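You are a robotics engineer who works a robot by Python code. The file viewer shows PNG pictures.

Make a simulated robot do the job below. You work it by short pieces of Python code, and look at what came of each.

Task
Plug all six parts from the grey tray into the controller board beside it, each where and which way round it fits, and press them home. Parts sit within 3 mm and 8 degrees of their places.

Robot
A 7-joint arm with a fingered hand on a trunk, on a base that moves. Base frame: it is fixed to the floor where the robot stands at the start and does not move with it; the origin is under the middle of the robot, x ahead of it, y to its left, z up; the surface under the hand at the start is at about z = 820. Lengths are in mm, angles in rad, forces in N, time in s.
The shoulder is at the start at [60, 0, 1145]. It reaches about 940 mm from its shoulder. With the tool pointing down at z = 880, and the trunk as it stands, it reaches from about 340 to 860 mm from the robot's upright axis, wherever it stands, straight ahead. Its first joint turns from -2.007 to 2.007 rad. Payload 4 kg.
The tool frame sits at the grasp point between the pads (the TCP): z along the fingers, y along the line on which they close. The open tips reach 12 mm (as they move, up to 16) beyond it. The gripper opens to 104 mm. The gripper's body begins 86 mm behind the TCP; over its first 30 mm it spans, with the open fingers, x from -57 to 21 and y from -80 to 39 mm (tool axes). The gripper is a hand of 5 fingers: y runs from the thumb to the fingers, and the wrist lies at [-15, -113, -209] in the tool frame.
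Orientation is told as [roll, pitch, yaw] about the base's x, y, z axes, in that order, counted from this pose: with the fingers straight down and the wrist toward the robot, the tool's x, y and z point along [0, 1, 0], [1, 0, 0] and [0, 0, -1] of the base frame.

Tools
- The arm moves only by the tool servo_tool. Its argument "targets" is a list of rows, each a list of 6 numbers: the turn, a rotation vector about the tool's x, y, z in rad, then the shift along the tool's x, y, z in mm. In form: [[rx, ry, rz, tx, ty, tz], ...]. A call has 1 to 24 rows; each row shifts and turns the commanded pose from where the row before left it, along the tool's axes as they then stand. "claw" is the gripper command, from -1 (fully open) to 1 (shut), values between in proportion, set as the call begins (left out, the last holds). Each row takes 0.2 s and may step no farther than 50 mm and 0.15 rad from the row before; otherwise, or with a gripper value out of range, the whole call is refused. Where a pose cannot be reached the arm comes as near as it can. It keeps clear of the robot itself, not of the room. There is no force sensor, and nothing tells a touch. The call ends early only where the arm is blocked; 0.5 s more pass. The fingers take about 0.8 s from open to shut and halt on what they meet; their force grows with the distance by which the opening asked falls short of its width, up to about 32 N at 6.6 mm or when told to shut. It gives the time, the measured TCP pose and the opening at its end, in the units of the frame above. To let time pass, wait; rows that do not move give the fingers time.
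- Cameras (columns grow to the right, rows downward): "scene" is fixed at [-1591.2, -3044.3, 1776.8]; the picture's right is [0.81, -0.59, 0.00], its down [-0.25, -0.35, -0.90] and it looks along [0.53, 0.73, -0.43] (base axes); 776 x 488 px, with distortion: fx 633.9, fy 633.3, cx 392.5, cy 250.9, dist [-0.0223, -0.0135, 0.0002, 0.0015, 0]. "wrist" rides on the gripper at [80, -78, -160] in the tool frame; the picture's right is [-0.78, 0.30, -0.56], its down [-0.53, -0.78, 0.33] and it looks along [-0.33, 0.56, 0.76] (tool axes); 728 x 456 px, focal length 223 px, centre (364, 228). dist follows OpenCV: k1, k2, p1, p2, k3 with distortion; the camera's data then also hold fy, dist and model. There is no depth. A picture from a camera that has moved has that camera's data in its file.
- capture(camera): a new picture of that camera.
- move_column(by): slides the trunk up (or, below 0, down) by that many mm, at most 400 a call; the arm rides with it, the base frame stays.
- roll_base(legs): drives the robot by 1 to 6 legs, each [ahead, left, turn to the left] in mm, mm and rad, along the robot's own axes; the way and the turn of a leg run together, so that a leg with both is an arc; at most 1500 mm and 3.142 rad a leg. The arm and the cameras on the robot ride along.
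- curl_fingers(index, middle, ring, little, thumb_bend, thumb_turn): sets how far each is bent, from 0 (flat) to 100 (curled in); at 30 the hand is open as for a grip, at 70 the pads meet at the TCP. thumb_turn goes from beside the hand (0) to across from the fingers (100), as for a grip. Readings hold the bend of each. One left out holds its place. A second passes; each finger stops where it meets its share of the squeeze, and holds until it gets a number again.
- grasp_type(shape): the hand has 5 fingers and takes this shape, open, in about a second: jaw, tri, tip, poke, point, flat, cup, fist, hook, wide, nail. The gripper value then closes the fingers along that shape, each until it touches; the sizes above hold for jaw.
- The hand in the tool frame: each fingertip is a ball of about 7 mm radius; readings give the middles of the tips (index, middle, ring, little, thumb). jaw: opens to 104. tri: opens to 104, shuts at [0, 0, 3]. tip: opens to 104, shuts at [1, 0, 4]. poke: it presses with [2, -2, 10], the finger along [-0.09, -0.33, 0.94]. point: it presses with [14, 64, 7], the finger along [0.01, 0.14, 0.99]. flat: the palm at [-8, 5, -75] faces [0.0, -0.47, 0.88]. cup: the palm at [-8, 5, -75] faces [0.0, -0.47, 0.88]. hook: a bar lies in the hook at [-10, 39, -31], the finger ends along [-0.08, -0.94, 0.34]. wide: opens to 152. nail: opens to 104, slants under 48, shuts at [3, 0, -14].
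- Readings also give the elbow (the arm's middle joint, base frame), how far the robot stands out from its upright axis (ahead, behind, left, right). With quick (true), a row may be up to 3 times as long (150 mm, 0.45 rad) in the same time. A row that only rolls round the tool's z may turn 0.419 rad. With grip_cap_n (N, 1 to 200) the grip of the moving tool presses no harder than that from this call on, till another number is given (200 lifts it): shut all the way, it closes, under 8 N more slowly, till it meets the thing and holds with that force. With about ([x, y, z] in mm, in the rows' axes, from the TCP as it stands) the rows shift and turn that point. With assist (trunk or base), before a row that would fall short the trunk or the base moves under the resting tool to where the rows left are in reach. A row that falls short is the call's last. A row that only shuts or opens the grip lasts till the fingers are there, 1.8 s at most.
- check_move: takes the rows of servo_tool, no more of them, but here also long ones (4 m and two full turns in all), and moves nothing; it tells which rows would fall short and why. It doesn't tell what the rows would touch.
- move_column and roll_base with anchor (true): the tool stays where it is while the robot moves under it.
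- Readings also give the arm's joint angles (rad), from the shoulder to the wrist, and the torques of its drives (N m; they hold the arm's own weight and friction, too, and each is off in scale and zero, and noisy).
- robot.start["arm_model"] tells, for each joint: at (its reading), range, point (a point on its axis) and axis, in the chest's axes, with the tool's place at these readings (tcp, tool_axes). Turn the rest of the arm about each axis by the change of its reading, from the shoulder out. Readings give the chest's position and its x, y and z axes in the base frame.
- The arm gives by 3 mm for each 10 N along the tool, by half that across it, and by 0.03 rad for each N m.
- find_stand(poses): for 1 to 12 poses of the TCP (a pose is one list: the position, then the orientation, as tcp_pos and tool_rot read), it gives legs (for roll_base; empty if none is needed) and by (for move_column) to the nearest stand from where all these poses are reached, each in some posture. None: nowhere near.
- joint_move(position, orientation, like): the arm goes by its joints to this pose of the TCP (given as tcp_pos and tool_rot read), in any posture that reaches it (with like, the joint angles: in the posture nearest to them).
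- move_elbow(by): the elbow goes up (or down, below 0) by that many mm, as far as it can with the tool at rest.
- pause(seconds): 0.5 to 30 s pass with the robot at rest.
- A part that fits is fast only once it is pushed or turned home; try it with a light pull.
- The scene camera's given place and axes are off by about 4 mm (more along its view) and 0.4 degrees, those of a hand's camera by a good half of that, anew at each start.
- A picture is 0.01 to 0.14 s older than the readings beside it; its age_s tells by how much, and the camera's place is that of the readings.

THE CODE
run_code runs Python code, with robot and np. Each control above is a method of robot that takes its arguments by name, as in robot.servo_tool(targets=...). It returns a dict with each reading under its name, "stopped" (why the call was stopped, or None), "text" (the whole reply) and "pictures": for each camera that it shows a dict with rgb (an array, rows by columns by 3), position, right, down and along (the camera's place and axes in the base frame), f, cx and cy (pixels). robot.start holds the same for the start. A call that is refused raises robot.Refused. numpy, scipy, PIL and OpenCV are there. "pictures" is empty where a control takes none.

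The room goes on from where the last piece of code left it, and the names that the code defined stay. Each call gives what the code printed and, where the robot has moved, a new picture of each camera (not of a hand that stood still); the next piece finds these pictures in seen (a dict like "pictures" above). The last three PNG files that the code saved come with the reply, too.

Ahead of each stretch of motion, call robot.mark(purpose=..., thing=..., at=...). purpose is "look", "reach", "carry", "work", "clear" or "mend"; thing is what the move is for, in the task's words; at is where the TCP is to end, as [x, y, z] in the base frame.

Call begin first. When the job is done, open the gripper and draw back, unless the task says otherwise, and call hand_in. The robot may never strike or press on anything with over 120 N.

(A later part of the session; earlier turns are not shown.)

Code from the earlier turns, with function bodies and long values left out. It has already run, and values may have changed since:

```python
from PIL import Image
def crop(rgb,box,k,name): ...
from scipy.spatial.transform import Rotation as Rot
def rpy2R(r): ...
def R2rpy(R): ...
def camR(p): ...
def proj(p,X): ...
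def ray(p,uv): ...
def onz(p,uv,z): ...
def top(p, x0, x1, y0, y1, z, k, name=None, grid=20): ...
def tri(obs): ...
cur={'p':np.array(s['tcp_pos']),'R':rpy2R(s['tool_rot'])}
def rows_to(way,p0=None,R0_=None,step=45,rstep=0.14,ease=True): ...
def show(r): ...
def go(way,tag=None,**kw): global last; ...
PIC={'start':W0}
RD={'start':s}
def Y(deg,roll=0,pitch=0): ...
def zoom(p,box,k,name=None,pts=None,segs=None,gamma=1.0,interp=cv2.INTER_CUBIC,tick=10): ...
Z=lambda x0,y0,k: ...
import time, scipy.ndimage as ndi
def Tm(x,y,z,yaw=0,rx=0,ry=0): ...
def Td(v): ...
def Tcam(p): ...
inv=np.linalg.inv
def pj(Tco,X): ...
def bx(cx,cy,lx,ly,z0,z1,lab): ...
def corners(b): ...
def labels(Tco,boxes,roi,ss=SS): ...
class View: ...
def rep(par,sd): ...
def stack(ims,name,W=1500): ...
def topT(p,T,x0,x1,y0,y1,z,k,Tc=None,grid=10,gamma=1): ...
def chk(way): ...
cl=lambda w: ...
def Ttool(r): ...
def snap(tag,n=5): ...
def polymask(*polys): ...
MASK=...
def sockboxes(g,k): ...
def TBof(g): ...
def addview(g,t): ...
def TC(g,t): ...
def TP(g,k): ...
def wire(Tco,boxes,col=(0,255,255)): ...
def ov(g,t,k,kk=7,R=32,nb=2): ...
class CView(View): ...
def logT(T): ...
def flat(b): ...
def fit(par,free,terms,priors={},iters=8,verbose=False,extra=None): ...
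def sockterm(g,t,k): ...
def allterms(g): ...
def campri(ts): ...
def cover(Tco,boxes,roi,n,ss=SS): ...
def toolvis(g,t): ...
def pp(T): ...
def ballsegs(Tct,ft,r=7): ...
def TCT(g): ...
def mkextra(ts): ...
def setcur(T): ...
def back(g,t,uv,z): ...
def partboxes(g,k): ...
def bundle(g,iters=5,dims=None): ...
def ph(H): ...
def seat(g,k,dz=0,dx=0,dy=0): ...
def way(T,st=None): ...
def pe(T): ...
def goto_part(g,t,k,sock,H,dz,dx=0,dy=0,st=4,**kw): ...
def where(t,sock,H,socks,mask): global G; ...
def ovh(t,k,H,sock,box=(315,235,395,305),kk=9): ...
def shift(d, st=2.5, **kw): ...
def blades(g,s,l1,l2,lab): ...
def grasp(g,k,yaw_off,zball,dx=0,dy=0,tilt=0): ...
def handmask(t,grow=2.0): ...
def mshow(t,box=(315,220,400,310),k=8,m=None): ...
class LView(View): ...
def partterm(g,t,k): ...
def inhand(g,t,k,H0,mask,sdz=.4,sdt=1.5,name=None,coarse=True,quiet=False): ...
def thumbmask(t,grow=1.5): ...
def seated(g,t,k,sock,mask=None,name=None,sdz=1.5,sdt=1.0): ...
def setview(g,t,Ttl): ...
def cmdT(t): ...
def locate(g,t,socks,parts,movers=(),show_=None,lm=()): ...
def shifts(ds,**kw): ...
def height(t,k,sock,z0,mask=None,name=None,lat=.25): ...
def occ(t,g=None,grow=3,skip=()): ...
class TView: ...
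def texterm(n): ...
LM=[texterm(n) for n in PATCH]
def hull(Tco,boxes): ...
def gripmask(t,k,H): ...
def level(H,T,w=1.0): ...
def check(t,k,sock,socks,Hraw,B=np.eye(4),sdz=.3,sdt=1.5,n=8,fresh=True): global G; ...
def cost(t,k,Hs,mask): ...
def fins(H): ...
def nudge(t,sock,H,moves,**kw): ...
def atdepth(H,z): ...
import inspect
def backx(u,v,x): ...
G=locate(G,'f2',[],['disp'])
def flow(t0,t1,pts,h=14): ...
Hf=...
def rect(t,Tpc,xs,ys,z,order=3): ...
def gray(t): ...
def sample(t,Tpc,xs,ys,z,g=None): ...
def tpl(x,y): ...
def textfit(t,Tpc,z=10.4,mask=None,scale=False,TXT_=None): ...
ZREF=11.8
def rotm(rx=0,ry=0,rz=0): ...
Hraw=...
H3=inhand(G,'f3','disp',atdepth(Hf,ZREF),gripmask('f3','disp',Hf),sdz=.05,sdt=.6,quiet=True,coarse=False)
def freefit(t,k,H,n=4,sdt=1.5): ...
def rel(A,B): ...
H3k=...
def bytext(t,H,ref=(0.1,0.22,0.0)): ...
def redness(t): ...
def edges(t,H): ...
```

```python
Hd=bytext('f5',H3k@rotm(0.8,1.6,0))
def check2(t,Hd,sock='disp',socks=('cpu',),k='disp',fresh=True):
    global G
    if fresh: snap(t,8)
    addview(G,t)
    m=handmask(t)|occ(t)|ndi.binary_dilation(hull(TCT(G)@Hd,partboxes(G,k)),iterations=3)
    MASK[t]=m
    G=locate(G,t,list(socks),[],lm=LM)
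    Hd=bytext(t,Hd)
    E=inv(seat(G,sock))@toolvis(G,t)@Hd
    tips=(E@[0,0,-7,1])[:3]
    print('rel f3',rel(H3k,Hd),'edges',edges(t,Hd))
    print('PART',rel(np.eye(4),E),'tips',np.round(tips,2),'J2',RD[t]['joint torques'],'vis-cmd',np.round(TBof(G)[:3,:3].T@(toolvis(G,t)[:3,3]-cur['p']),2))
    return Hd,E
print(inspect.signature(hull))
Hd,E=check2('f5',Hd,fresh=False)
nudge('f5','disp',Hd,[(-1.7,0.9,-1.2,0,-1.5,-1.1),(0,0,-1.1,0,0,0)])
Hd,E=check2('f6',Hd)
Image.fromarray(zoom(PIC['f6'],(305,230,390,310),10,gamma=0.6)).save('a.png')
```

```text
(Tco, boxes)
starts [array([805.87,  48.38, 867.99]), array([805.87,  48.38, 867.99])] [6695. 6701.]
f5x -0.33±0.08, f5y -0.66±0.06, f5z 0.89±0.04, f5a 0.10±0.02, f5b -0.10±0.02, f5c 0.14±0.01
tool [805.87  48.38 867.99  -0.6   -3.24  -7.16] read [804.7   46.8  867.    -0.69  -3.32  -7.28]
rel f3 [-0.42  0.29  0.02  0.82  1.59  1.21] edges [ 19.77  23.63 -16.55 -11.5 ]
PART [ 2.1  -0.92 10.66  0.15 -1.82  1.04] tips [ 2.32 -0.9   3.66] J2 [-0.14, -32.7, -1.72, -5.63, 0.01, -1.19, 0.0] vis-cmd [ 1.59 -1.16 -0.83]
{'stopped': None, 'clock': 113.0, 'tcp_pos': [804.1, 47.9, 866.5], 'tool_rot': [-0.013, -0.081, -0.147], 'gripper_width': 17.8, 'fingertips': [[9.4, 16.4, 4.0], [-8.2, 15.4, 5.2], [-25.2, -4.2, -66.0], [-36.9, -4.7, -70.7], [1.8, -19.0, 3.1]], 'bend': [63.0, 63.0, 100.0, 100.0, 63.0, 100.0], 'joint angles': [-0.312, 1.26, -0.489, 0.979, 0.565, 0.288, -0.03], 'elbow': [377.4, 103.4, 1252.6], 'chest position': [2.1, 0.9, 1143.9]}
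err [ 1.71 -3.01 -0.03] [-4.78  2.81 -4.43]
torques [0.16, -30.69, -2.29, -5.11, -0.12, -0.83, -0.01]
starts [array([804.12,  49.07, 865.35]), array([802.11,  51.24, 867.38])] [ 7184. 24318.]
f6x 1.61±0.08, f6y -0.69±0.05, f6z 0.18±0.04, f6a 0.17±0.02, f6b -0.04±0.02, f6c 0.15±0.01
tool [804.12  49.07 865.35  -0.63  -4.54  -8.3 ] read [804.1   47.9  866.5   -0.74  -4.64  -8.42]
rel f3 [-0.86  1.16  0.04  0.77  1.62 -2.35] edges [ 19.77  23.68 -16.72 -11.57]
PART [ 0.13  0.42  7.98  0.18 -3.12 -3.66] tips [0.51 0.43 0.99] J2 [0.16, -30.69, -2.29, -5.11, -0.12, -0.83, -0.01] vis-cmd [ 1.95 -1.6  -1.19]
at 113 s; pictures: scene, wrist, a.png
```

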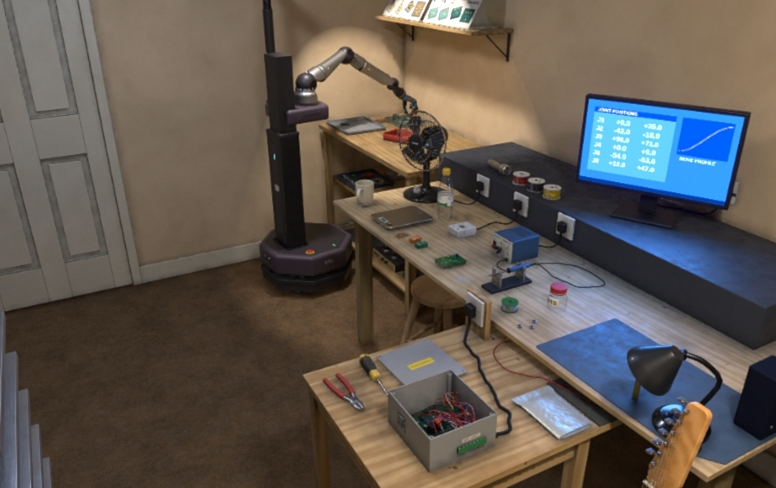

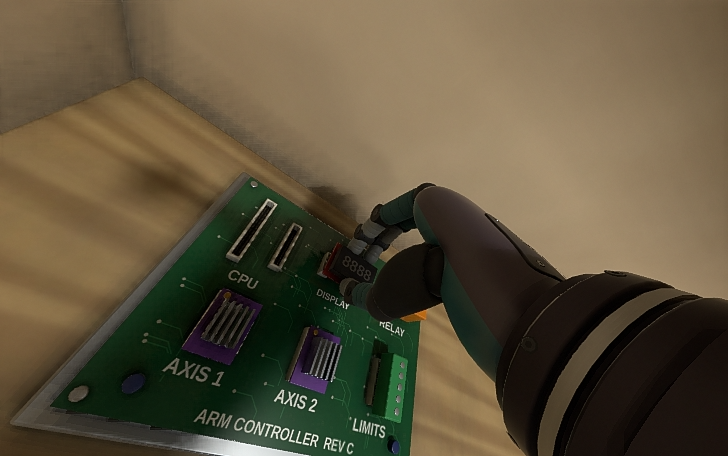

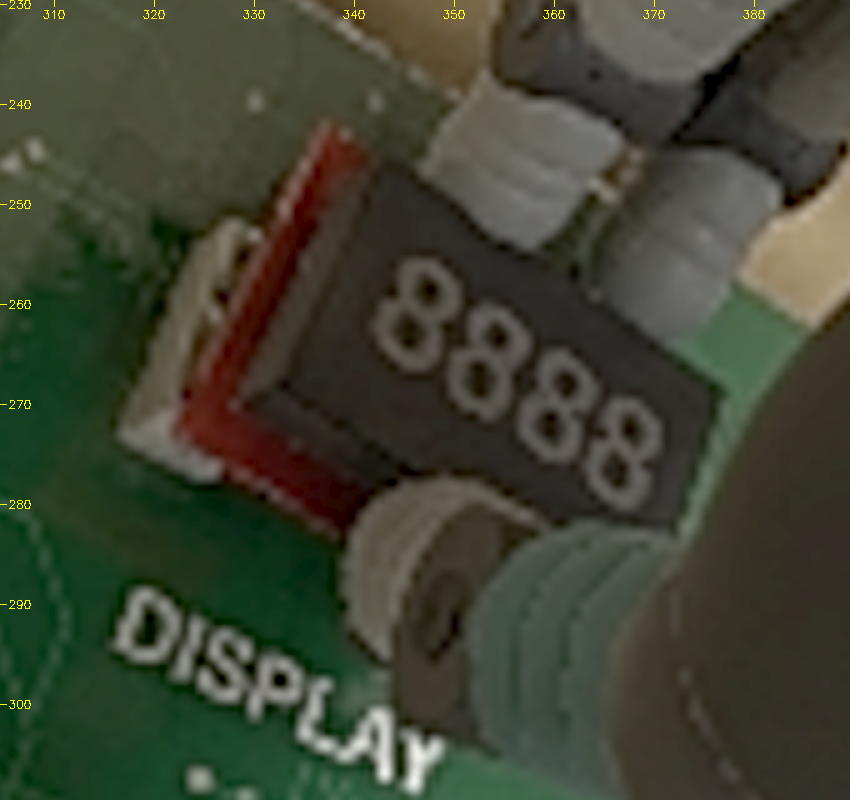

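```python
for i,t in enumerate(['f7','f8']):
    last=robot.pause(seconds=0.5)
    print(last['clock'],last['fingertips'],last['gripper_width'])
    Hd,E=check2(t,Hd)
```

```text
113.5 [[9.4, 16.4, 4.0], [-8.9, 17.5, 4.5], [-25.2, -4.2, -66.0], [-36.9, -4.7, -70.7], [0.4, -19.1, 2.8]] 17.8
starts [array([804.08,  49.48, 865.22]), array([803.91,  49.5 , 865.47])] [6626. 8685.]
f7x 1.59±0.08, f7y -0.68±0.05, f7z 0.23±0.04, f7a 0.17±0.02, f7b -0.04±0.02, f7c 0.15±0.01
tool [804.08  49.48 865.22  -0.61  -4.51  -8.27] read [804.1   48.3  866.4   -0.74  -4.64  -8.42]
rel f3 [-0.62  0.65  0.03  0.77  1.62 -2.43] edges [ 19.81  23.67 -16.87 -11.78]
PART [ 0.26  0.32  7.87  0.2  -3.09 -3.7 ] tips [0.63 0.33 0.88] J2 [0.75, -30.96, -2.22, -4.56, -0.2, -0.83, -0.06] vis-cmd [ 1.85 -1.2  -1.31]
114.0 [[9.4, 16.4, 4.0], [-8.9, 17.5, 4.5], [-25.2, -4.2, -66.0], [-36.9, -4.7, -70.7], [0.4, -19.1, 2.8]] 17.6
starts [array([803.9 ,  49.47, 865.07]), array([803.89,  49.46, 865.07])] [6825. 6845.]
f8x 1.61±0.08, f8y -0.62±0.05, f8z 0.24±0.04, f8a 0.16±0.02, f8b -0.04±0.03, f8c 0.16±0.01
tool [803.9   49.47 865.07  -0.6   -4.48  -8.28] read [803.9   48.4  866.2   -0.74  -4.53  -8.42]
rel f3 [-0.85  0.79  0.03  0.78  1.61 -1.46] edges [ 19.83  23.63 -16.6  -11.49]
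PART [-0.15  0.43  7.7   0.18 -3.05 -2.75] tips [0.22 0.44 0.71] J2 [0.77, -30.45, -2.8, -4.43, -0.23, -0.94, 0.01] vis-cmd [ 1.68 -1.23 -1.47]
at 114 s; pictures: scene, wrist
```

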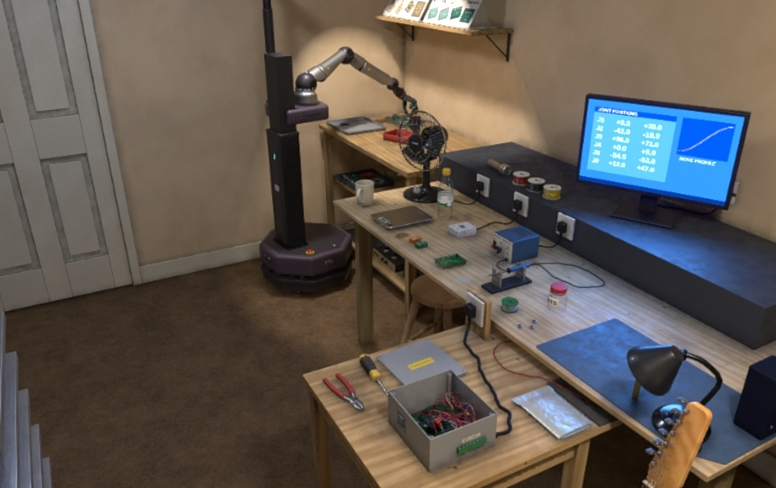

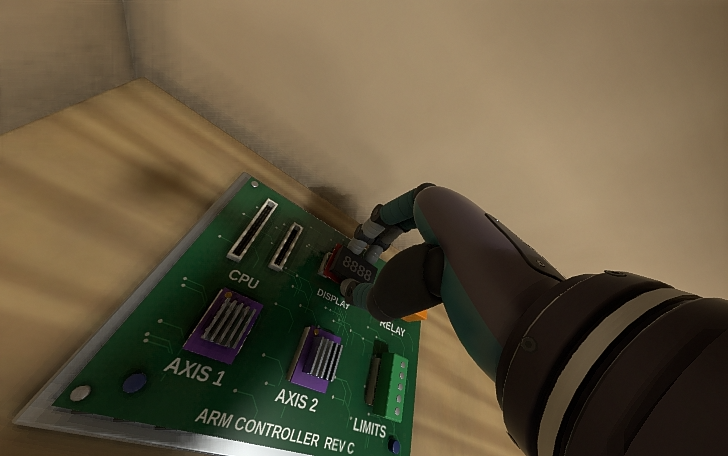

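```python
robot.mark(purpose='work',thing='display into DISPLAY socket',at=[804,49,858])
nudge('f8','disp',Hd,[(0.8,-0.3,0,0,0,2.4),(0,0,-2.8,0,0,0,0.9)])
Hd,E=check2('f9',Hd)
Image.fromarray(zoom(PIC['f9'],(305,230,390,310),10,gamma=0.6)).save('a.png')
```

```text
{'stopped': None, 'clock': 115.5, 'tcp_pos': [805.1, 48.2, 864.5], 'tool_rot': [-0.006, -0.083, -0.104], 'gripper_width': 17.4, 'fingertips': [[9.4, 16.4, 4.0], [-9.1, 15.6, 4.1], [-25.2, -4.2, -66.0], [-36.9, -4.7, -70.7], [-0.2, -19.3, 3.7]], 'bend': [63.0, 63.0, 100.0, 100.0, 63.0, 100.0], 'joint angles': [-0.272, 1.25, -0.422, 0.977, 0.557, 0.271, -0.106], 'elbow': [377.4, 92.8, 1255.4], 'chest position': [1.1, 1.5, 1144.2]}
err [ 1.92 -2.32  0.77] [ 1.84 -0.1  -2.74]
torques [0.86, -29.21, -1.37, -3.91, -0.19, -0.67, -0.08]
starts [array([805.03,  49.51, 864.52]), array([805.03,  49.5 , 864.52])] [7005. 7010.]
f9x 1.28±0.08, f9y -0.66±0.05, f9z 1.86±0.04, f9a -0.03±0.02, f9b -0.04±0.02, f9c 0.14±0.01
tool [805.03  49.51 864.52  -0.38  -4.64  -5.83] read [805.1   48.2  864.5   -0.34  -4.76  -5.96]
rel f3 [-1.19  0.51  0.04  0.79  1.61 -0.8 ] edges [ 19.72  23.58 -16.51 -11.33]
PART [ 0.64  0.33  7.14  0.46 -3.21  0.37] tips [1.03 0.39 0.15] J2 [0.86, -29.21, -1.37, -3.91, -0.19, -0.67, -0.08] vis-cmd [ 1.97 -0.77  0.79]
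at 115 s; pictures: scene, wrist, a.png
```

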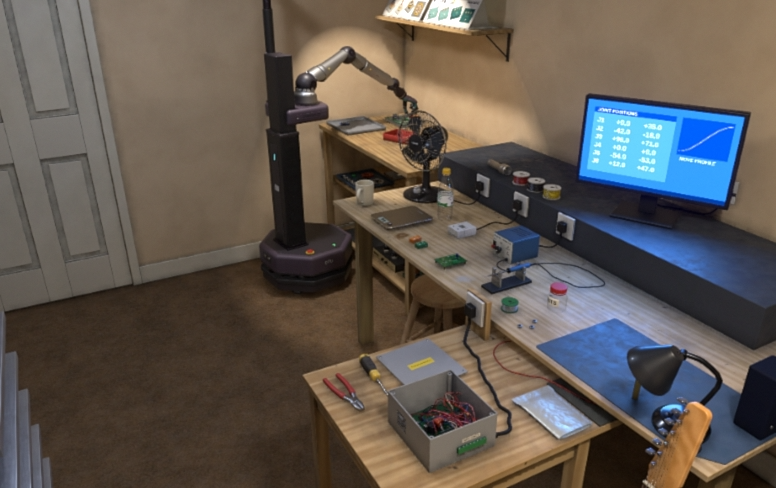

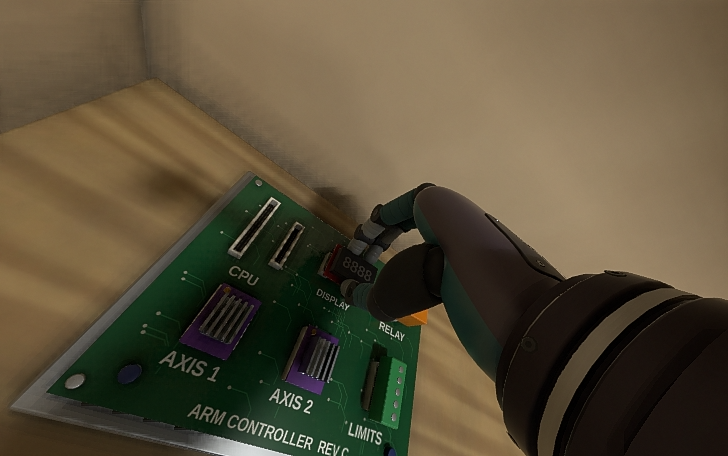

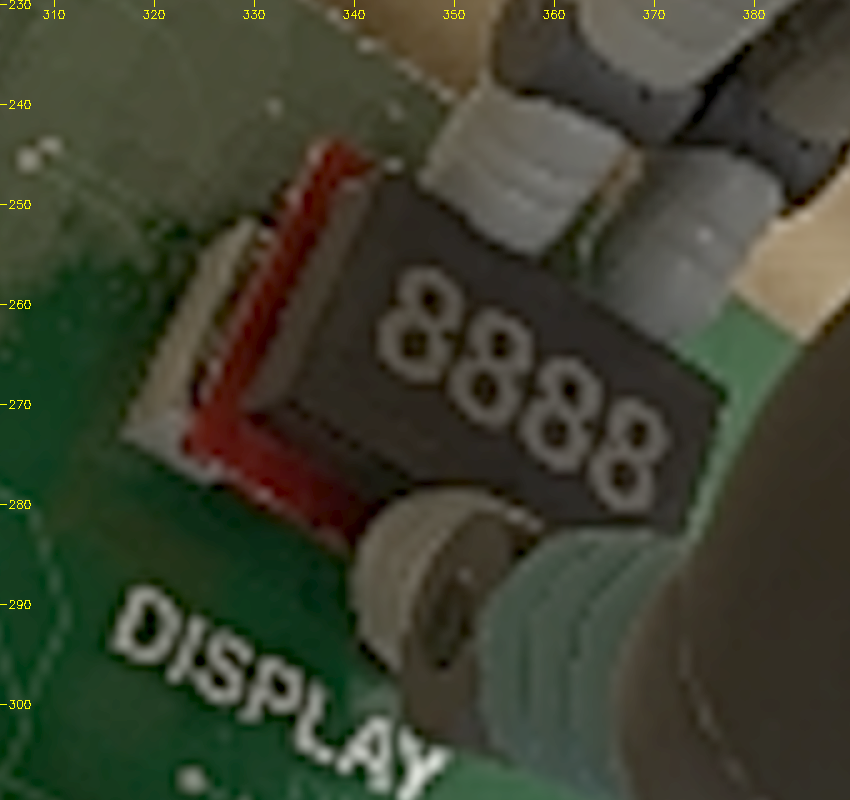

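```python
nudge('f9','disp',Hd,[(-0.5,-0.6,0.9,0,0,0),(-0.6,-0.5,0,0,0,0),(0,0,-2.0,0,0.6,0,1.0)])
Hd,E=check2('f10',Hd)
Image.fromarray(zoom(PIC['f10'],(305,230,390,310),10,gamma=0.6)).save('a.png')
```

```text
{'stopped': None, 'clock': 116.8, 'tcp_pos': [804.7, 48.0, 864.3], 'tool_rot': [-0.008, -0.079, -0.103], 'gripper_width': 17.4, 'fingertips': [[9.4, 16.4, 4.0], [-7.7, 17.2, 3.8], [-25.2, -4.2, -66.0], [-36.9, -4.7, -70.7], [-0.2, -19.3, 3.7]], 'bend': [63.0, 63.0, 100.0, 100.0, 63.0, 100.0], 'joint angles': [-0.271, 1.25, -0.421, 0.976, 0.555, 0.276, -0.108], 'elbow': [377.4, 92.8, 1255.4], 'chest position': [1.1, 1.8, 1144.2]}
err [ 2.56 -1.55  1.68] [-1.09 -6.3  -1.91]
torques [1.4, -26.62, -2.46, -3.26, -0.48, -0.31, -0.12]
starts [array([804.54,  49.36, 864.35]), array([802.41,  49.63, 865.53])] [ 7007. 22599.]
f10x 1.15±0.08, f10y -0.26±0.05, f10z -0.59±0.04, f10a 0.10±0.02, f10b -0.10±0.03, f10c 0.15±0.01
tool [804.54  49.36 864.35  -0.39  -4.42  -5.74] read [804.7   48.   864.3   -0.46  -4.53  -5.9 ]
rel f3 [-0.82  0.7   0.03  0.79  1.61 -0.85] edges [ 19.72  23.6  -16.65 -11.45]
PART [ 0.49  0.31  6.98  0.45 -2.99  0.41] tips [ 0.86  0.36 -0.01] J2 [1.4, -26.62, -2.46, -3.26, -0.48, -0.31, -0.12] vis-cmd [2.41 0.12 1.72]
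at 117 s; pictures: scene, wrist, a.png
```

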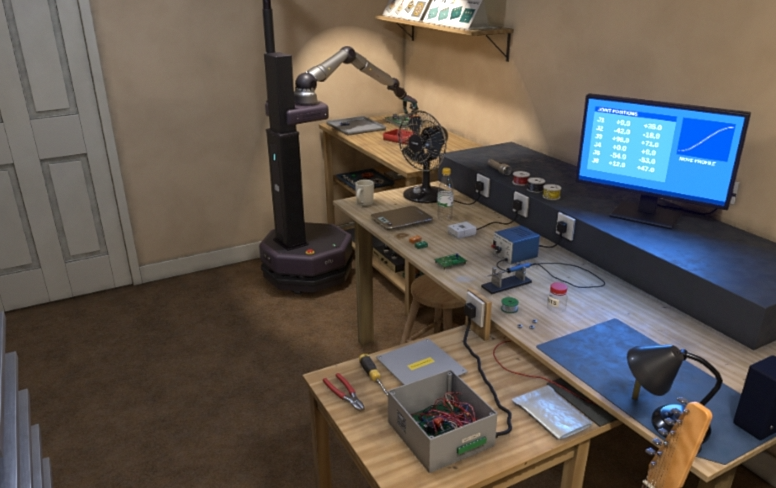

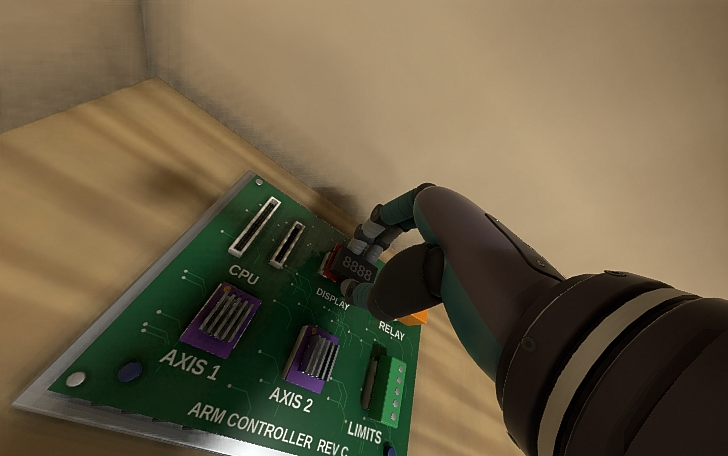

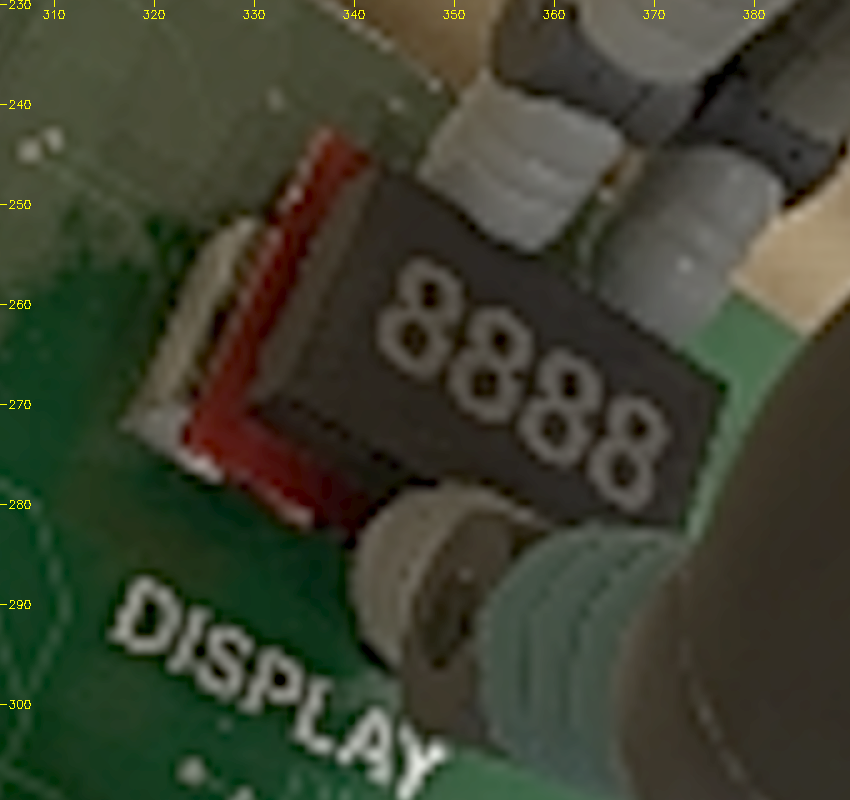

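```python
nudge('f10','disp',Hd,[(0,0.25,3.3,0,0,0,1.2)])
Hd,E=check2('f11',Hd)
Image.fromarray(zoom(PIC['f11'],(305,230,390,310),10,gamma=0.6)).save('a.png')
```

```text
{'stopped': None, 'clock': 117.6, 'tcp_pos': [802.2, 48.0, 864.8], 'tool_rot': [-0.009, -0.075, -0.103], 'gripper_width': 17.3, 'fingertips': [[9.4, 16.4, 4.0], [-7.7, 17.2, 3.8], [-25.2, -4.2, -66.0], [-36.9, -4.7, -70.7], [-0.2, -19.3, 3.7]], 'bend': [63.0, 62.0, 100.0, 100.0, 63.0, 100.0], 'joint angles': [-0.272, 1.246, -0.422, 0.977, 0.553, 0.281, -0.105], 'elbow': [377.4, 92.8, 1255.4], 'chest position': [3.8, 1.5, 1143.1]}
err [ 0.03 -1.8  -1.12] [-1.68 -2.22 -1.98]
torques [0.77, -32.04, -2.62, -5.02, -0.34, -0.69, -0.04]
starts [array([804.29,  49.39, 864.64]), array([803.54,  49.47, 865.74])] [ 6896. 16238.]
f11x 0.74±0.08, f11y -0.40±0.05, f11z 0.17±0.04, f11a 0.25±0.02, f11b -0.00±0.02, f11c 0.14±0.01
tool [804.29  49.39 864.64  -0.44  -4.2   -5.77] read [802.2   48.   864.8   -0.52  -4.3   -5.9 ]
rel f3 [-0.79  0.78  0.03  0.79  1.61 -0.73] edges [ 19.69  23.54 -16.54 -11.43]
PART [ 0.22  0.38  7.28  0.38 -2.77  0.5 ] tips [0.55 0.43 0.29] J2 [0.77, -32.04, -2.62, -5.02, -0.34, -0.69, -0.04] vis-cmd [ 2.15 -0.13 -1.29]
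at 118 s; pictures: scene, wrist, a.png
```

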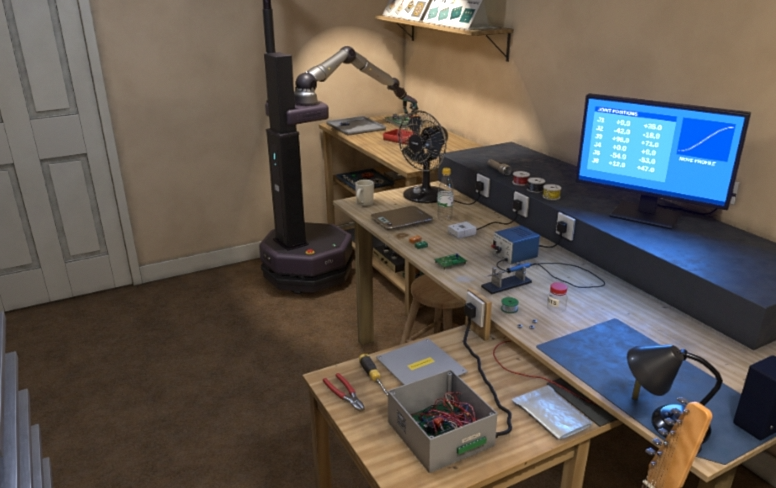

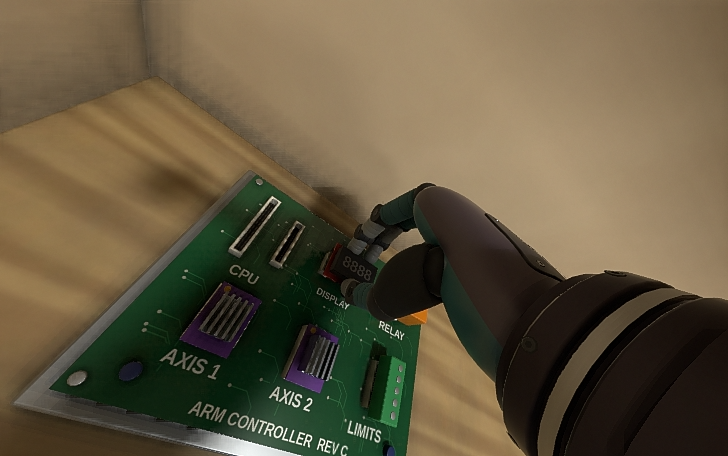

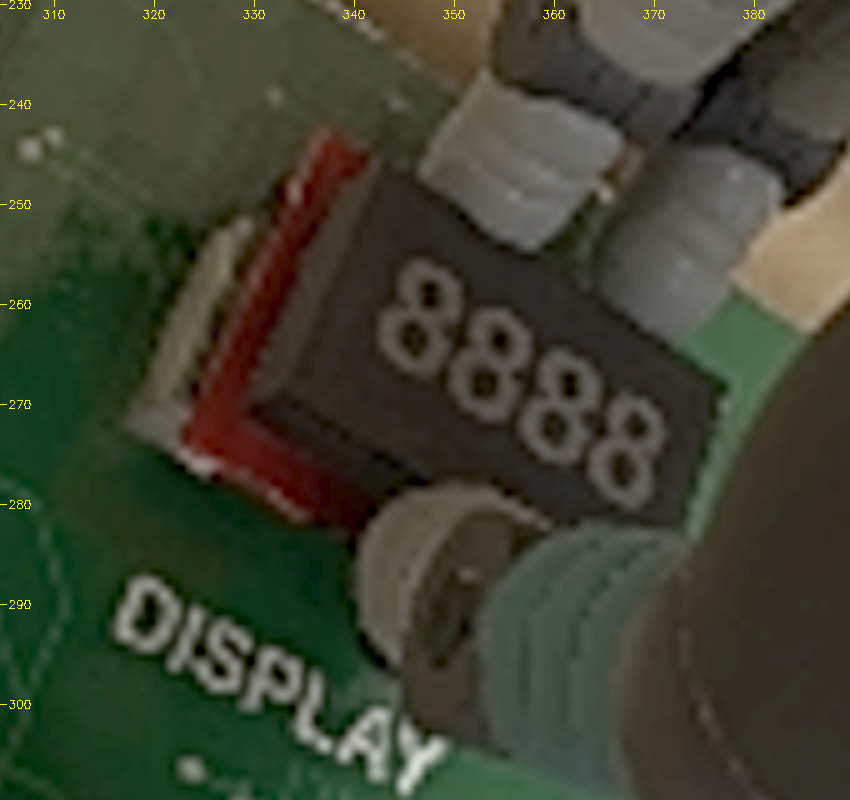

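```python
nudge('f11','disp',Hd,[(-0.6,-0.85,0.4,0,0,-0.3),(0,0,0,0,0,0),(0,0,-4.2,0,0.3,0,1.4)])
Hd,E=check2('f12',Hd)
Image.fromarray(zoom(PIC['f12'],(305,230,390,310),10,gamma=0.6)).save('a.png')
```

```text
{'stopped': None, 'clock': 119.2, 'tcp_pos': [803.4, 48.4, 863.6], 'tool_rot': [-0.008, -0.077, -0.111], 'gripper_width': 17.3, 'fingertips': [[9.4, 16.4, 4.0], [-7.7, 17.2, 3.8], [-25.2, -4.2, -66.0], [-36.9, -4.7, -70.7], [-0.2, -19.3, 3.7]], 'bend': [63.0, 63.0, 100.0, 100.0, 63.0, 100.0], 'joint angles': [-0.278, 1.251, -0.431, 0.976, 0.555, 0.279, -0.091], 'elbow': [380.6, 93.6, 1253.3], 'chest position': [2.0, 0.2, 1143.7]}
err [ 1.84 -0.62  1.48] [-1.6  -9.49 -4.67]
torques [1.5, -27.07, -2.58, -3.59, -0.39, -0.6, -0.09]
starts [array([803.62,  49.42, 863.95]), array([802.72,  49.49, 864.88])] [ 7099. 17319.]
f12x -0.45±0.08, f12y -1.37±0.05, f12z -0.56±0.04, f12a 0.09±0.02, f12b -0.06±0.02, f12c 0.13±0.01
tool [803.62  49.42 863.95  -0.36  -4.3   -6.26] read [803.4   48.4  863.6   -0.46  -4.41  -6.36]
rel f3 [-0.6   0.49  0.02  0.8   1.6  -0.3 ] edges [ 19.71  23.64 -16.59 -11.5 ]
PART [-0.24  0.06  6.6   0.44 -2.87  0.45] tips [ 0.11  0.11 -0.39] J2 [1.5, -27.07, -2.58, -3.59, -0.39, -0.6, -0.09] vis-cmd [1.99 0.66 1.83]
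at 119 s; pictures: scene, wrist, a.png
```

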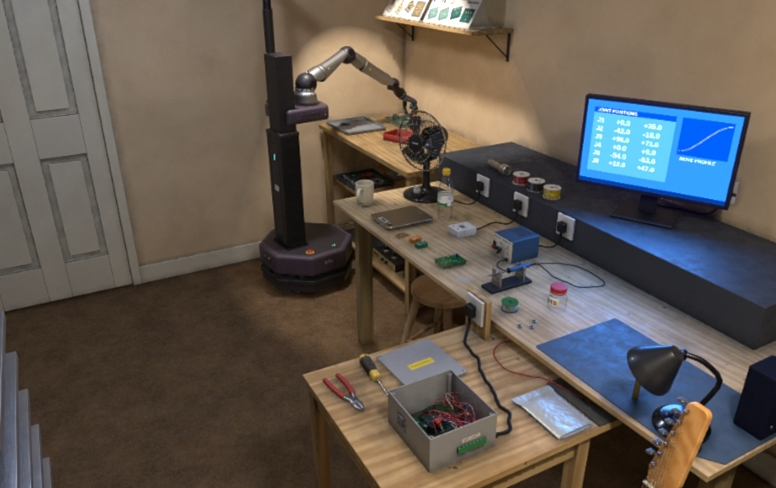

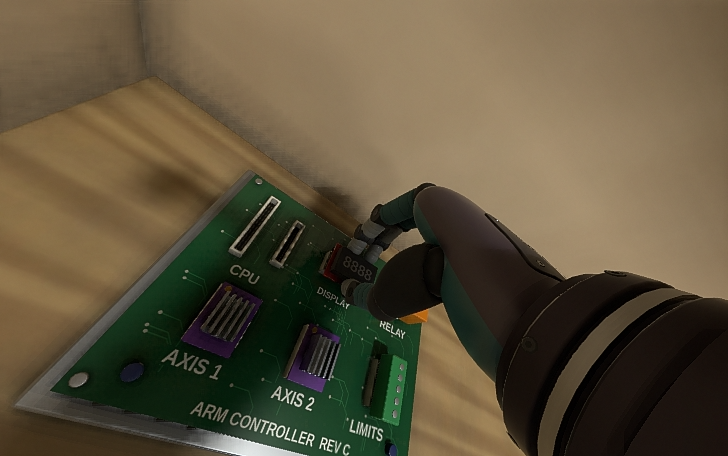

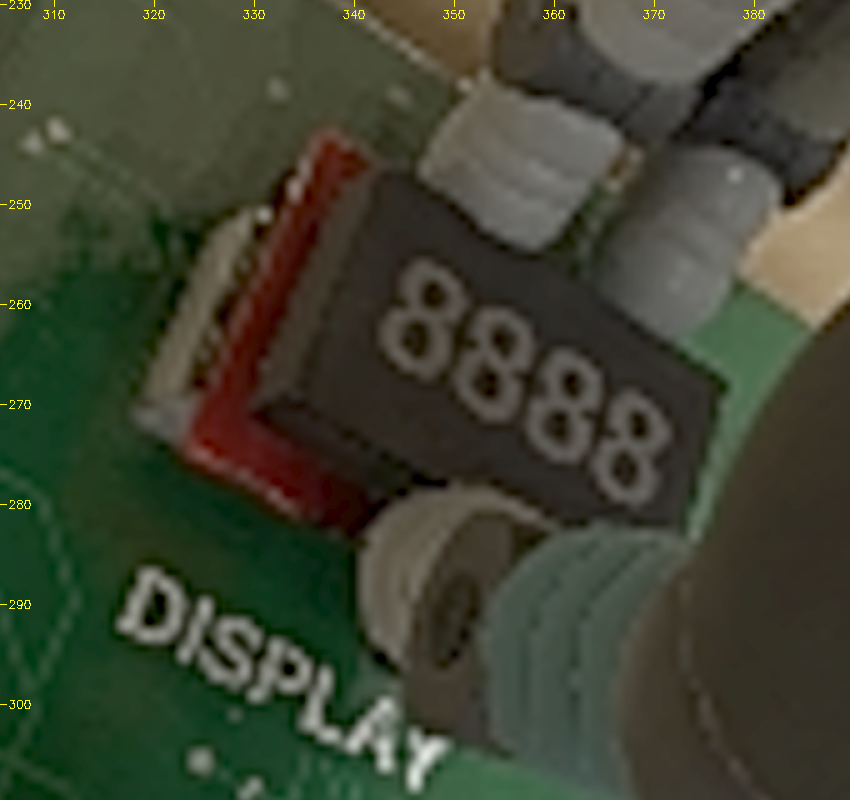

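```python
nudge('f12','disp',Hd,[(-0.2,0.4,-0.4,-0.2,1.4,0),(0,0.4,-0.6,-0.1,1.4,0)])
Hd,E=check2('f13',Hd)
Image.fromarray(zoom(PIC['f13'],(305,230,390,310),10,gamma=0.6)).save('a.png')
```

```text
{'stopped': None, 'clock': 120.0, 'tcp_pos': [803.3, 48.2, 864.3], 'tool_rot': [-0.013, -0.03, -0.113], 'gripper_width': 17.4, 'fingertips': [[9.4, 16.4, 4.0], [-7.7, 17.2, 3.8], [-25.2, -4.2, -66.0], [-36.9, -4.7, -70.7], [-0.2, -19.3, 3.7]], 'bend': [63.0, 63.0, 100.0, 100.0, 63.0, 100.0], 'joint angles': [-0.276, 1.276, -0.463, 0.915, 0.545, 0.372, -0.058], 'elbow': [383.5, 88.5, 1247.4], 'chest position': [1.8, 0.1, 1143.7]}
err [ 0.92 -1.62  3.23] [ -2.71 -11.36  -6.86]
torques [1.51, -25.7, -2.23, -3.22, -0.5, -0.3, -0.1]
starts [array([804.58,  49.49, 863.59]), array([802.58,  49.78, 864.75])] [ 6693. 21110.]
f13x 0.72±0.08, f13y 0.05±0.06, f13z 0.71±0.04, f13a 0.05±0.02, f13b -0.17±0.03, f13c 0.16±0.01
tool [804.58  49.49 863.59  -0.67  -1.59  -6.26] read [803.3   48.2  864.3   -0.74  -1.72  -6.47]
rel f3 [-0.92  0.52  0.03  0.79  1.6  -0.52] edges [ 19.85  23.7  -16.27 -11.33]
PART [-0.16  0.2   6.29  0.09 -0.17  0.21] tips [-0.14  0.21 -0.71] J2 [1.51, -25.7, -2.23, -3.22, -0.5, -0.3, -0.1] vis-cmd [ 2.23 -0.04  2.52]
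at 120 s; pictures: scene, wrist, a.png
```

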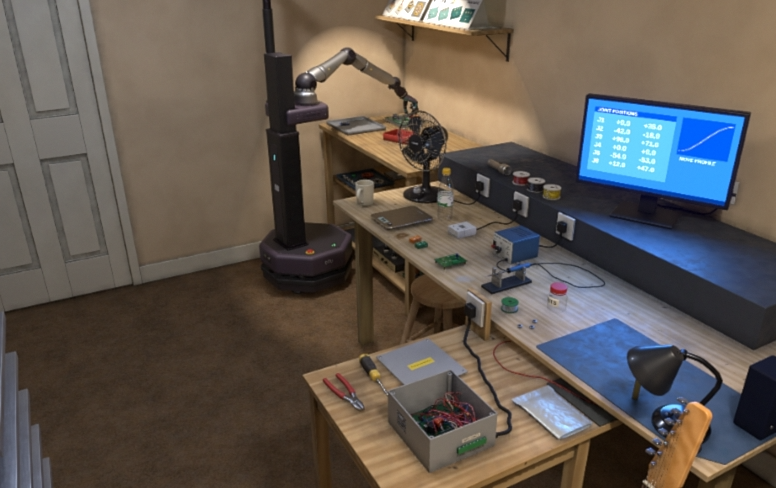

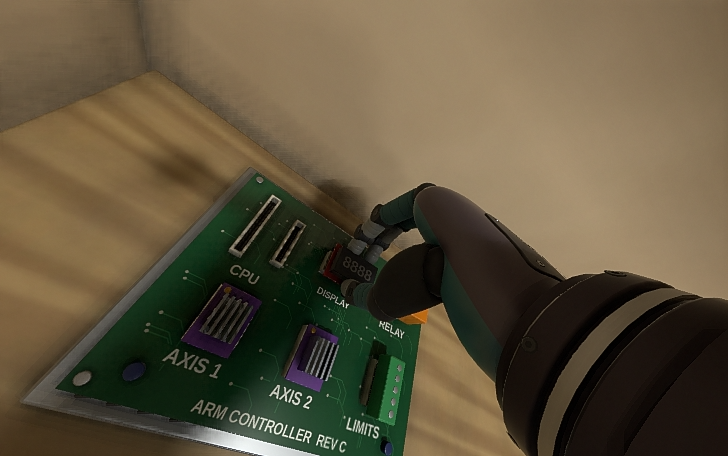

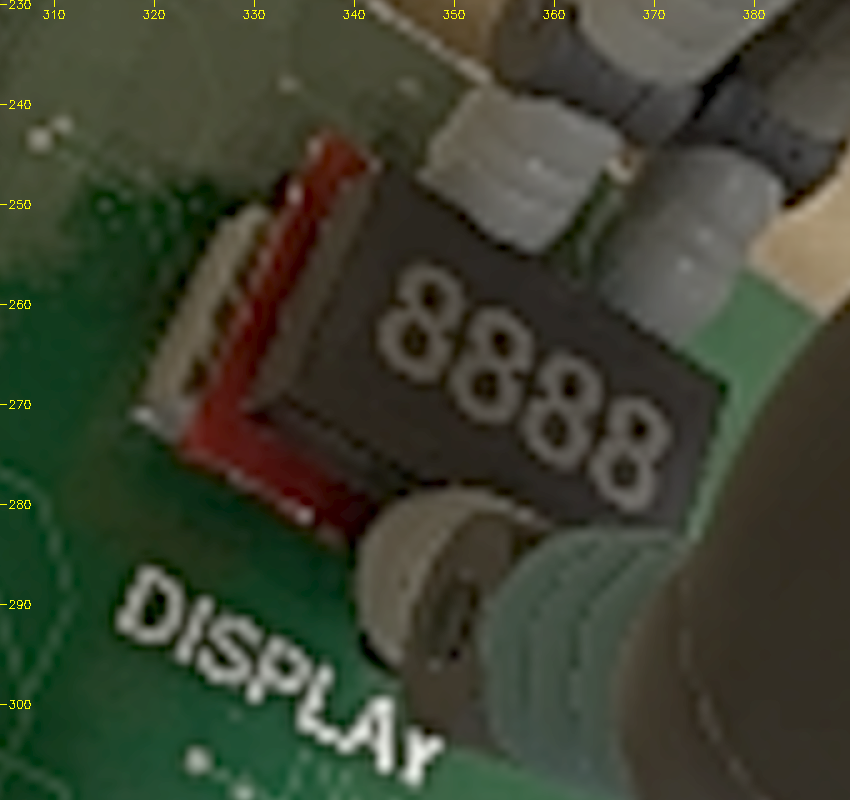

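```python
nudge('f13','disp',Hd,[(0.2,0.4,-3,0,0,0),(0,0.2,-10.3,0,0,0,2.5)],grip_cap_n=28)
Hd2,E=check2('f14',Hd)
print(RD['f14']['fingertips'])
Image.fromarray(zoom(PIC['f14'],(305,230,390,310),10,gamma=0.6)).save('a.png')
```

```text
{'stopped': None, 'clock': 121.8, 'tcp_pos': [803.8, 49.0, 858.7], 'tool_rot': [-0.013, -0.035, -0.112], 'gripper_width': 15.0, 'fingertips': [[8.6, 14.2, 4.4], [-9.4, 16.0, 3.8], [-24.8, -3.7, -65.1], [-36.9, -4.7, -70.7], [-1.2, -18.0, 3.0]], 'bend': [64.0, 63.0, 100.0, 100.0, 62.0, 100.0], 'joint angles': [-0.278, 1.293, -0.466, 0.899, 0.543, 0.365, -0.047], 'elbow': [384.3, 90.5, 1239.4], 'chest position': [0.2, 0.3, 1144.1]}
err [ 1.15 -1.38 10.93] [ -3.25 -16.33  -5.87]
torques [1.27, -16.04, 0.28, 0.11, -0.34, 0.35, -0.17]
starts [array([804.93,  50.12, 858.16]), array([802.62,  50.5 , 858.74])] [ 6952. 22103.]
f14x 0.34±0.08, f14y -0.82±0.05, f14z 0.25±0.04, f14a 0.15±0.02, f14b -0.07±0.02, f14c 0.12±0.01
tool [804.93  50.12 858.16  -0.75  -1.88  -6.4 ] read [803.8   49.   858.7   -0.74  -2.01  -6.42]
rel f3 [-0.74 -0.25  0.02  0.81  1.6   0.4 ] edges [ 19.73  24.12 -16.5  -11.42]
PART [ 0.35  0.09  0.85  0.01 -0.45  0.98] tips [ 0.41  0.1  -6.15] J2 [1.27, -16.04, 0.28, 0.11, -0.34, 0.35, -0.17] vis-cmd [ 2.29  0.03 10.39]
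[[8.6, 14.2, 4.4], [-9.4, 16.0, 3.8], [-24.8, -3.7, -65.1], [-36.9, -4.7, -70.7], [-1.2, -18.0, 3.0]]
at 122 s; pictures: scene, wrist, a.png
```

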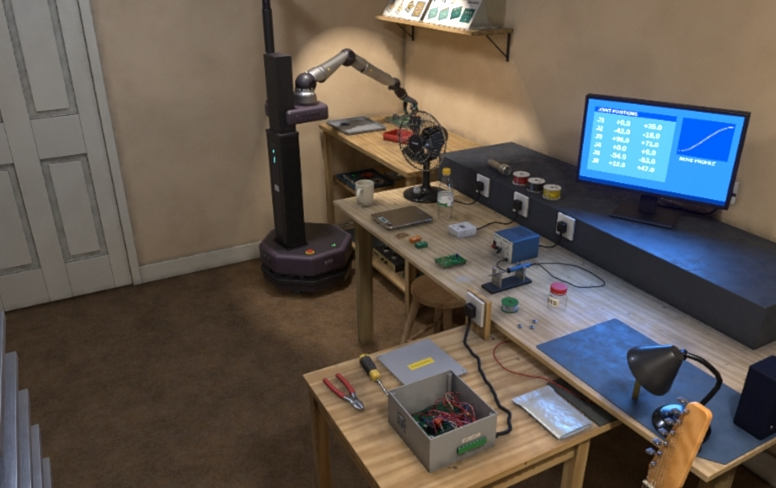

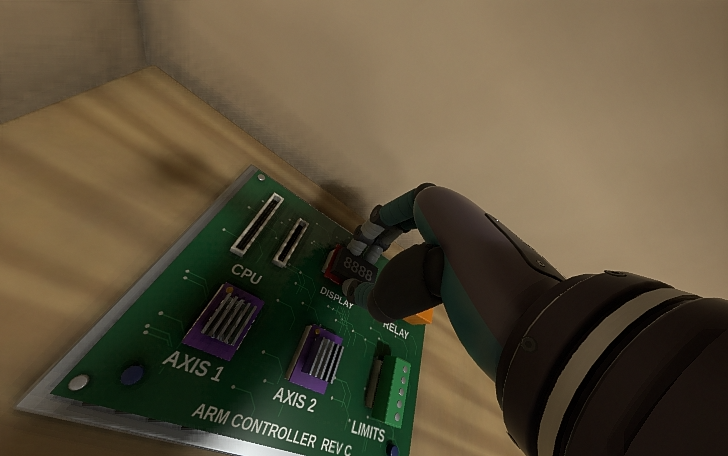

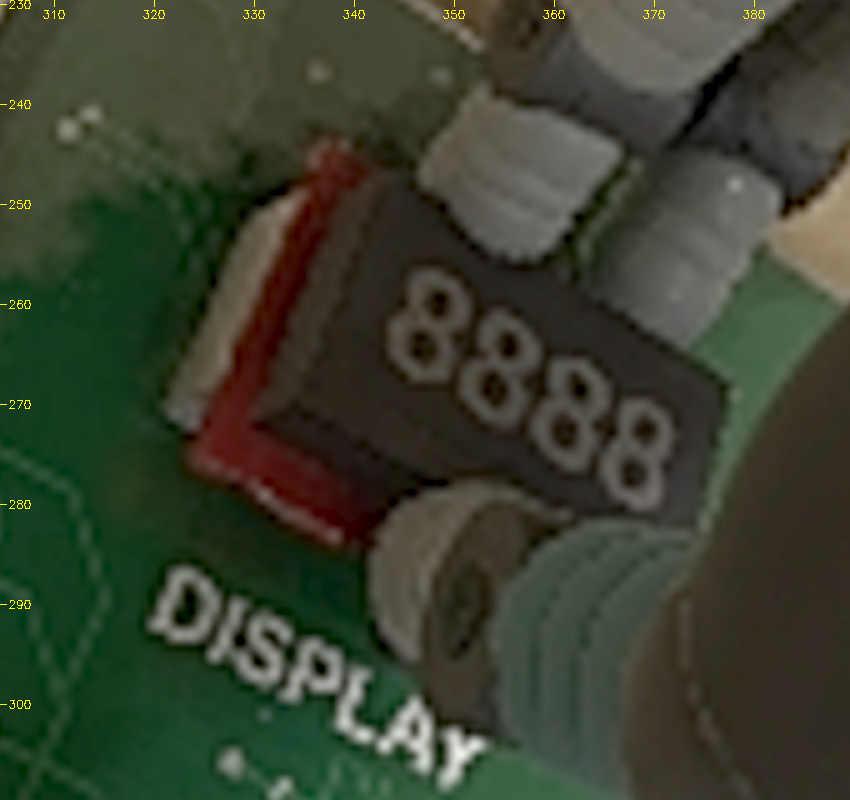

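```python
nudge('f14','disp',Hd,[(0,0,-3.2,0,0,0,1.7)])
Hd2,E=check2('f15',Hd2)
print(RD['f15']['fingertips'])
```

```text
{'stopped': None, 'clock': 122.4, 'tcp_pos': [804.6, 49.2, 857.8], 'tool_rot': [-0.013, -0.037, -0.111], 'gripper_width': 15.0, 'fingertips': [[8.6, 14.2, 4.4], [-9.1, 14.8, 3.8], [-24.8, -3.7, -65.1], [-36.9, -4.7, -70.7], [-0.5, -19.1, 3.8]], 'bend': [65.0, 64.0, 100.0, 100.0, 62.0, 100.0], 'joint angles': [-0.274, 1.299, -0.463, 0.894, 0.543, 0.363, -0.049], 'elbow': [384.1, 91.9, 1238.9], 'chest position': [-1.3, 1.1, 1144.0]}
err [ 1.95 -1.18 13.23] [ -3.45 -18.32  -4.87]
torques [2.01, -11.06, 0.21, 0.8, -0.43, 0.36, -0.22]
starts [array([805.66,  50.21, 857.95]), array([803.44,  50.6 , 858.3 ])] [ 6776. 21911.]
f15x 1.02±0.08, f15y 0.15±0.05, f15z 0.66±0.04, f15a 0.11±0.02, f15b -0.03±0.02, f15c 0.15±0.01
tool [805.66  50.21 857.95  -0.68  -2.    -6.28] read [804.6   49.2  857.8   -0.74  -2.12  -6.36]
rel f3 [-1.49 -0.49  0.03  0.8   1.6   0.25] edges [ 19.75  24.15 -16.87 -11.59]
PART [ 0.33  0.05  0.63  0.08 -0.58  0.95] tips [ 0.41  0.06 -6.37] J2 [2.01, -11.06, 0.21, 0.8, -0.43, 0.36, -0.22] vis-cmd [ 3.    0.21 13.38]
[[8.6, 14.2, 4.4], [-9.1, 14.8, 3.8], [-24.8, -3.7, -65.1], [-36.9, -4.7, -70.7], [-0.5, -19.1, 3.8]]
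at 122 s; pictures: scene, wrist
```

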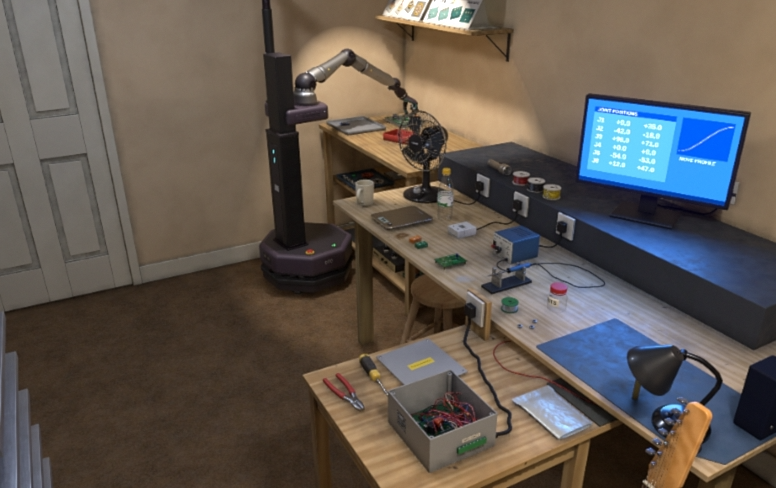

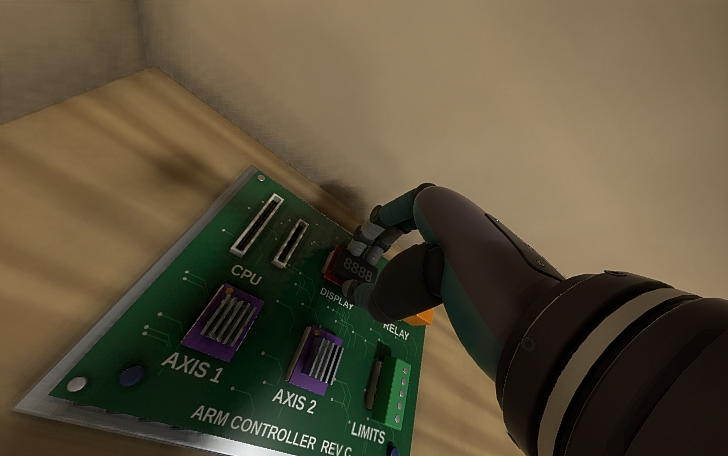

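```python
cands=[]
for t in PIC:
    if t+'x' not in G: continue
    try:
        Tpc=inv(TC(G,t))@TP(G,'cpu'); q=Tpc[:3,3]
        if q[2]<=0: continue
        uv=pj(Tpc,np.array([[0,0,5.],[29,0,2],[-29,0,2],[0,18,2],[0,-18,2]]))
        if (uv[:,0]>5).all() and (uv[:,0]<723).all() and (uv[:,1]>5).all() and (uv[:,1]<451).all():
            hm=handmask(t); occl=any(hm[int(v),int(u)] for u,v in uv)
            cands.append((t,np.round(inv(Tpc)[:3,3]),round(float(np.linalg.norm(uv[1]-uv[2]))),round(float(np.linalg.norm(uv[3]-uv[4]))),occl))
    except Exception as ex: pass
for c in cands: print(c)
for b in partboxes(G,'cpu'): print(b)
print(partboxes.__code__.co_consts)
```

```text
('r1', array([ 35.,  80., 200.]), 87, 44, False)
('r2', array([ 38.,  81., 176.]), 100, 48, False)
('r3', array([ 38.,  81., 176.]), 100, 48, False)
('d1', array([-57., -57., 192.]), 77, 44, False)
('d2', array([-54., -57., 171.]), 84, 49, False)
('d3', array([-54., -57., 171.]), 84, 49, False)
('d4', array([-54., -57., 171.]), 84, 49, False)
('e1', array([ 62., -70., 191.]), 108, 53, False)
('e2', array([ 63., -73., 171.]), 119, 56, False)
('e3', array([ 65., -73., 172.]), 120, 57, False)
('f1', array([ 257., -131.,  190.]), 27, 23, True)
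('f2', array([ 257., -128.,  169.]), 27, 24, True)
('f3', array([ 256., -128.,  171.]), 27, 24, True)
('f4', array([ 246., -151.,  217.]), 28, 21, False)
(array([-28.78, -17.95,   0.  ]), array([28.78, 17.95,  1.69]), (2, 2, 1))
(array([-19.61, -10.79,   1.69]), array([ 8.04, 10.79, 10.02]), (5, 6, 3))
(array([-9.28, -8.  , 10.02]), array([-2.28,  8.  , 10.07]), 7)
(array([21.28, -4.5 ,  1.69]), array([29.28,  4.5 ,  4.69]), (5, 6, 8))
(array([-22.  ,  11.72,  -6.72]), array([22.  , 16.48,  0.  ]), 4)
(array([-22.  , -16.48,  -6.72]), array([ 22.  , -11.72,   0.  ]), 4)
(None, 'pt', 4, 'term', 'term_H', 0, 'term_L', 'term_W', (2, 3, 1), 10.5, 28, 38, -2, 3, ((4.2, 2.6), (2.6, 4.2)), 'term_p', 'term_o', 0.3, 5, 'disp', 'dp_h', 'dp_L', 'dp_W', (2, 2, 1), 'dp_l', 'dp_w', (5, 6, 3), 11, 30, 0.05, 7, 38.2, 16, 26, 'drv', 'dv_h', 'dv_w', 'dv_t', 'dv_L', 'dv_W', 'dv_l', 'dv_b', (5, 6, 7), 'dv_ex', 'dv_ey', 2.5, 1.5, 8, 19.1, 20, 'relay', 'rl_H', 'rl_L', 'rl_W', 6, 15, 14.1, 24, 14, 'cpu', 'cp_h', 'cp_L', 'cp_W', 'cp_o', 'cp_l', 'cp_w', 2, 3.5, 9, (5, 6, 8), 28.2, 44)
at 122 s; pictures: none, as the robot has not moved
```

```python
ims=[]
for t in ['r2','d2','e2']:
    ims.append(topT(PIC[t],TP(G,'cpu'),-42,42,-34,34,1.7,7,Tc=TC(G,t),gamma=0.65))
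stack(ims,'a.png',W=1500)
ims=[]
for t in ['r2','d2','e2']:
    uv=pj(inv(TC(G,t))@TP(G,'cpu'),np.array([[x,y,z] for x in(-31,31) for y in (-20,20) for z in (-7,10)],float))
    u0,v0=np.floor(uv.min(0)); u1,v1=np.ceil(uv.max(0))
    ims.append(zoom(PIC[t],(int(u0),int(v0),int(u1),int(v1)),6,gamma=0.6))
stack(ims,'b.png',W=1500)
```

```text
at 122 s; pictures: a.png, b.png
```

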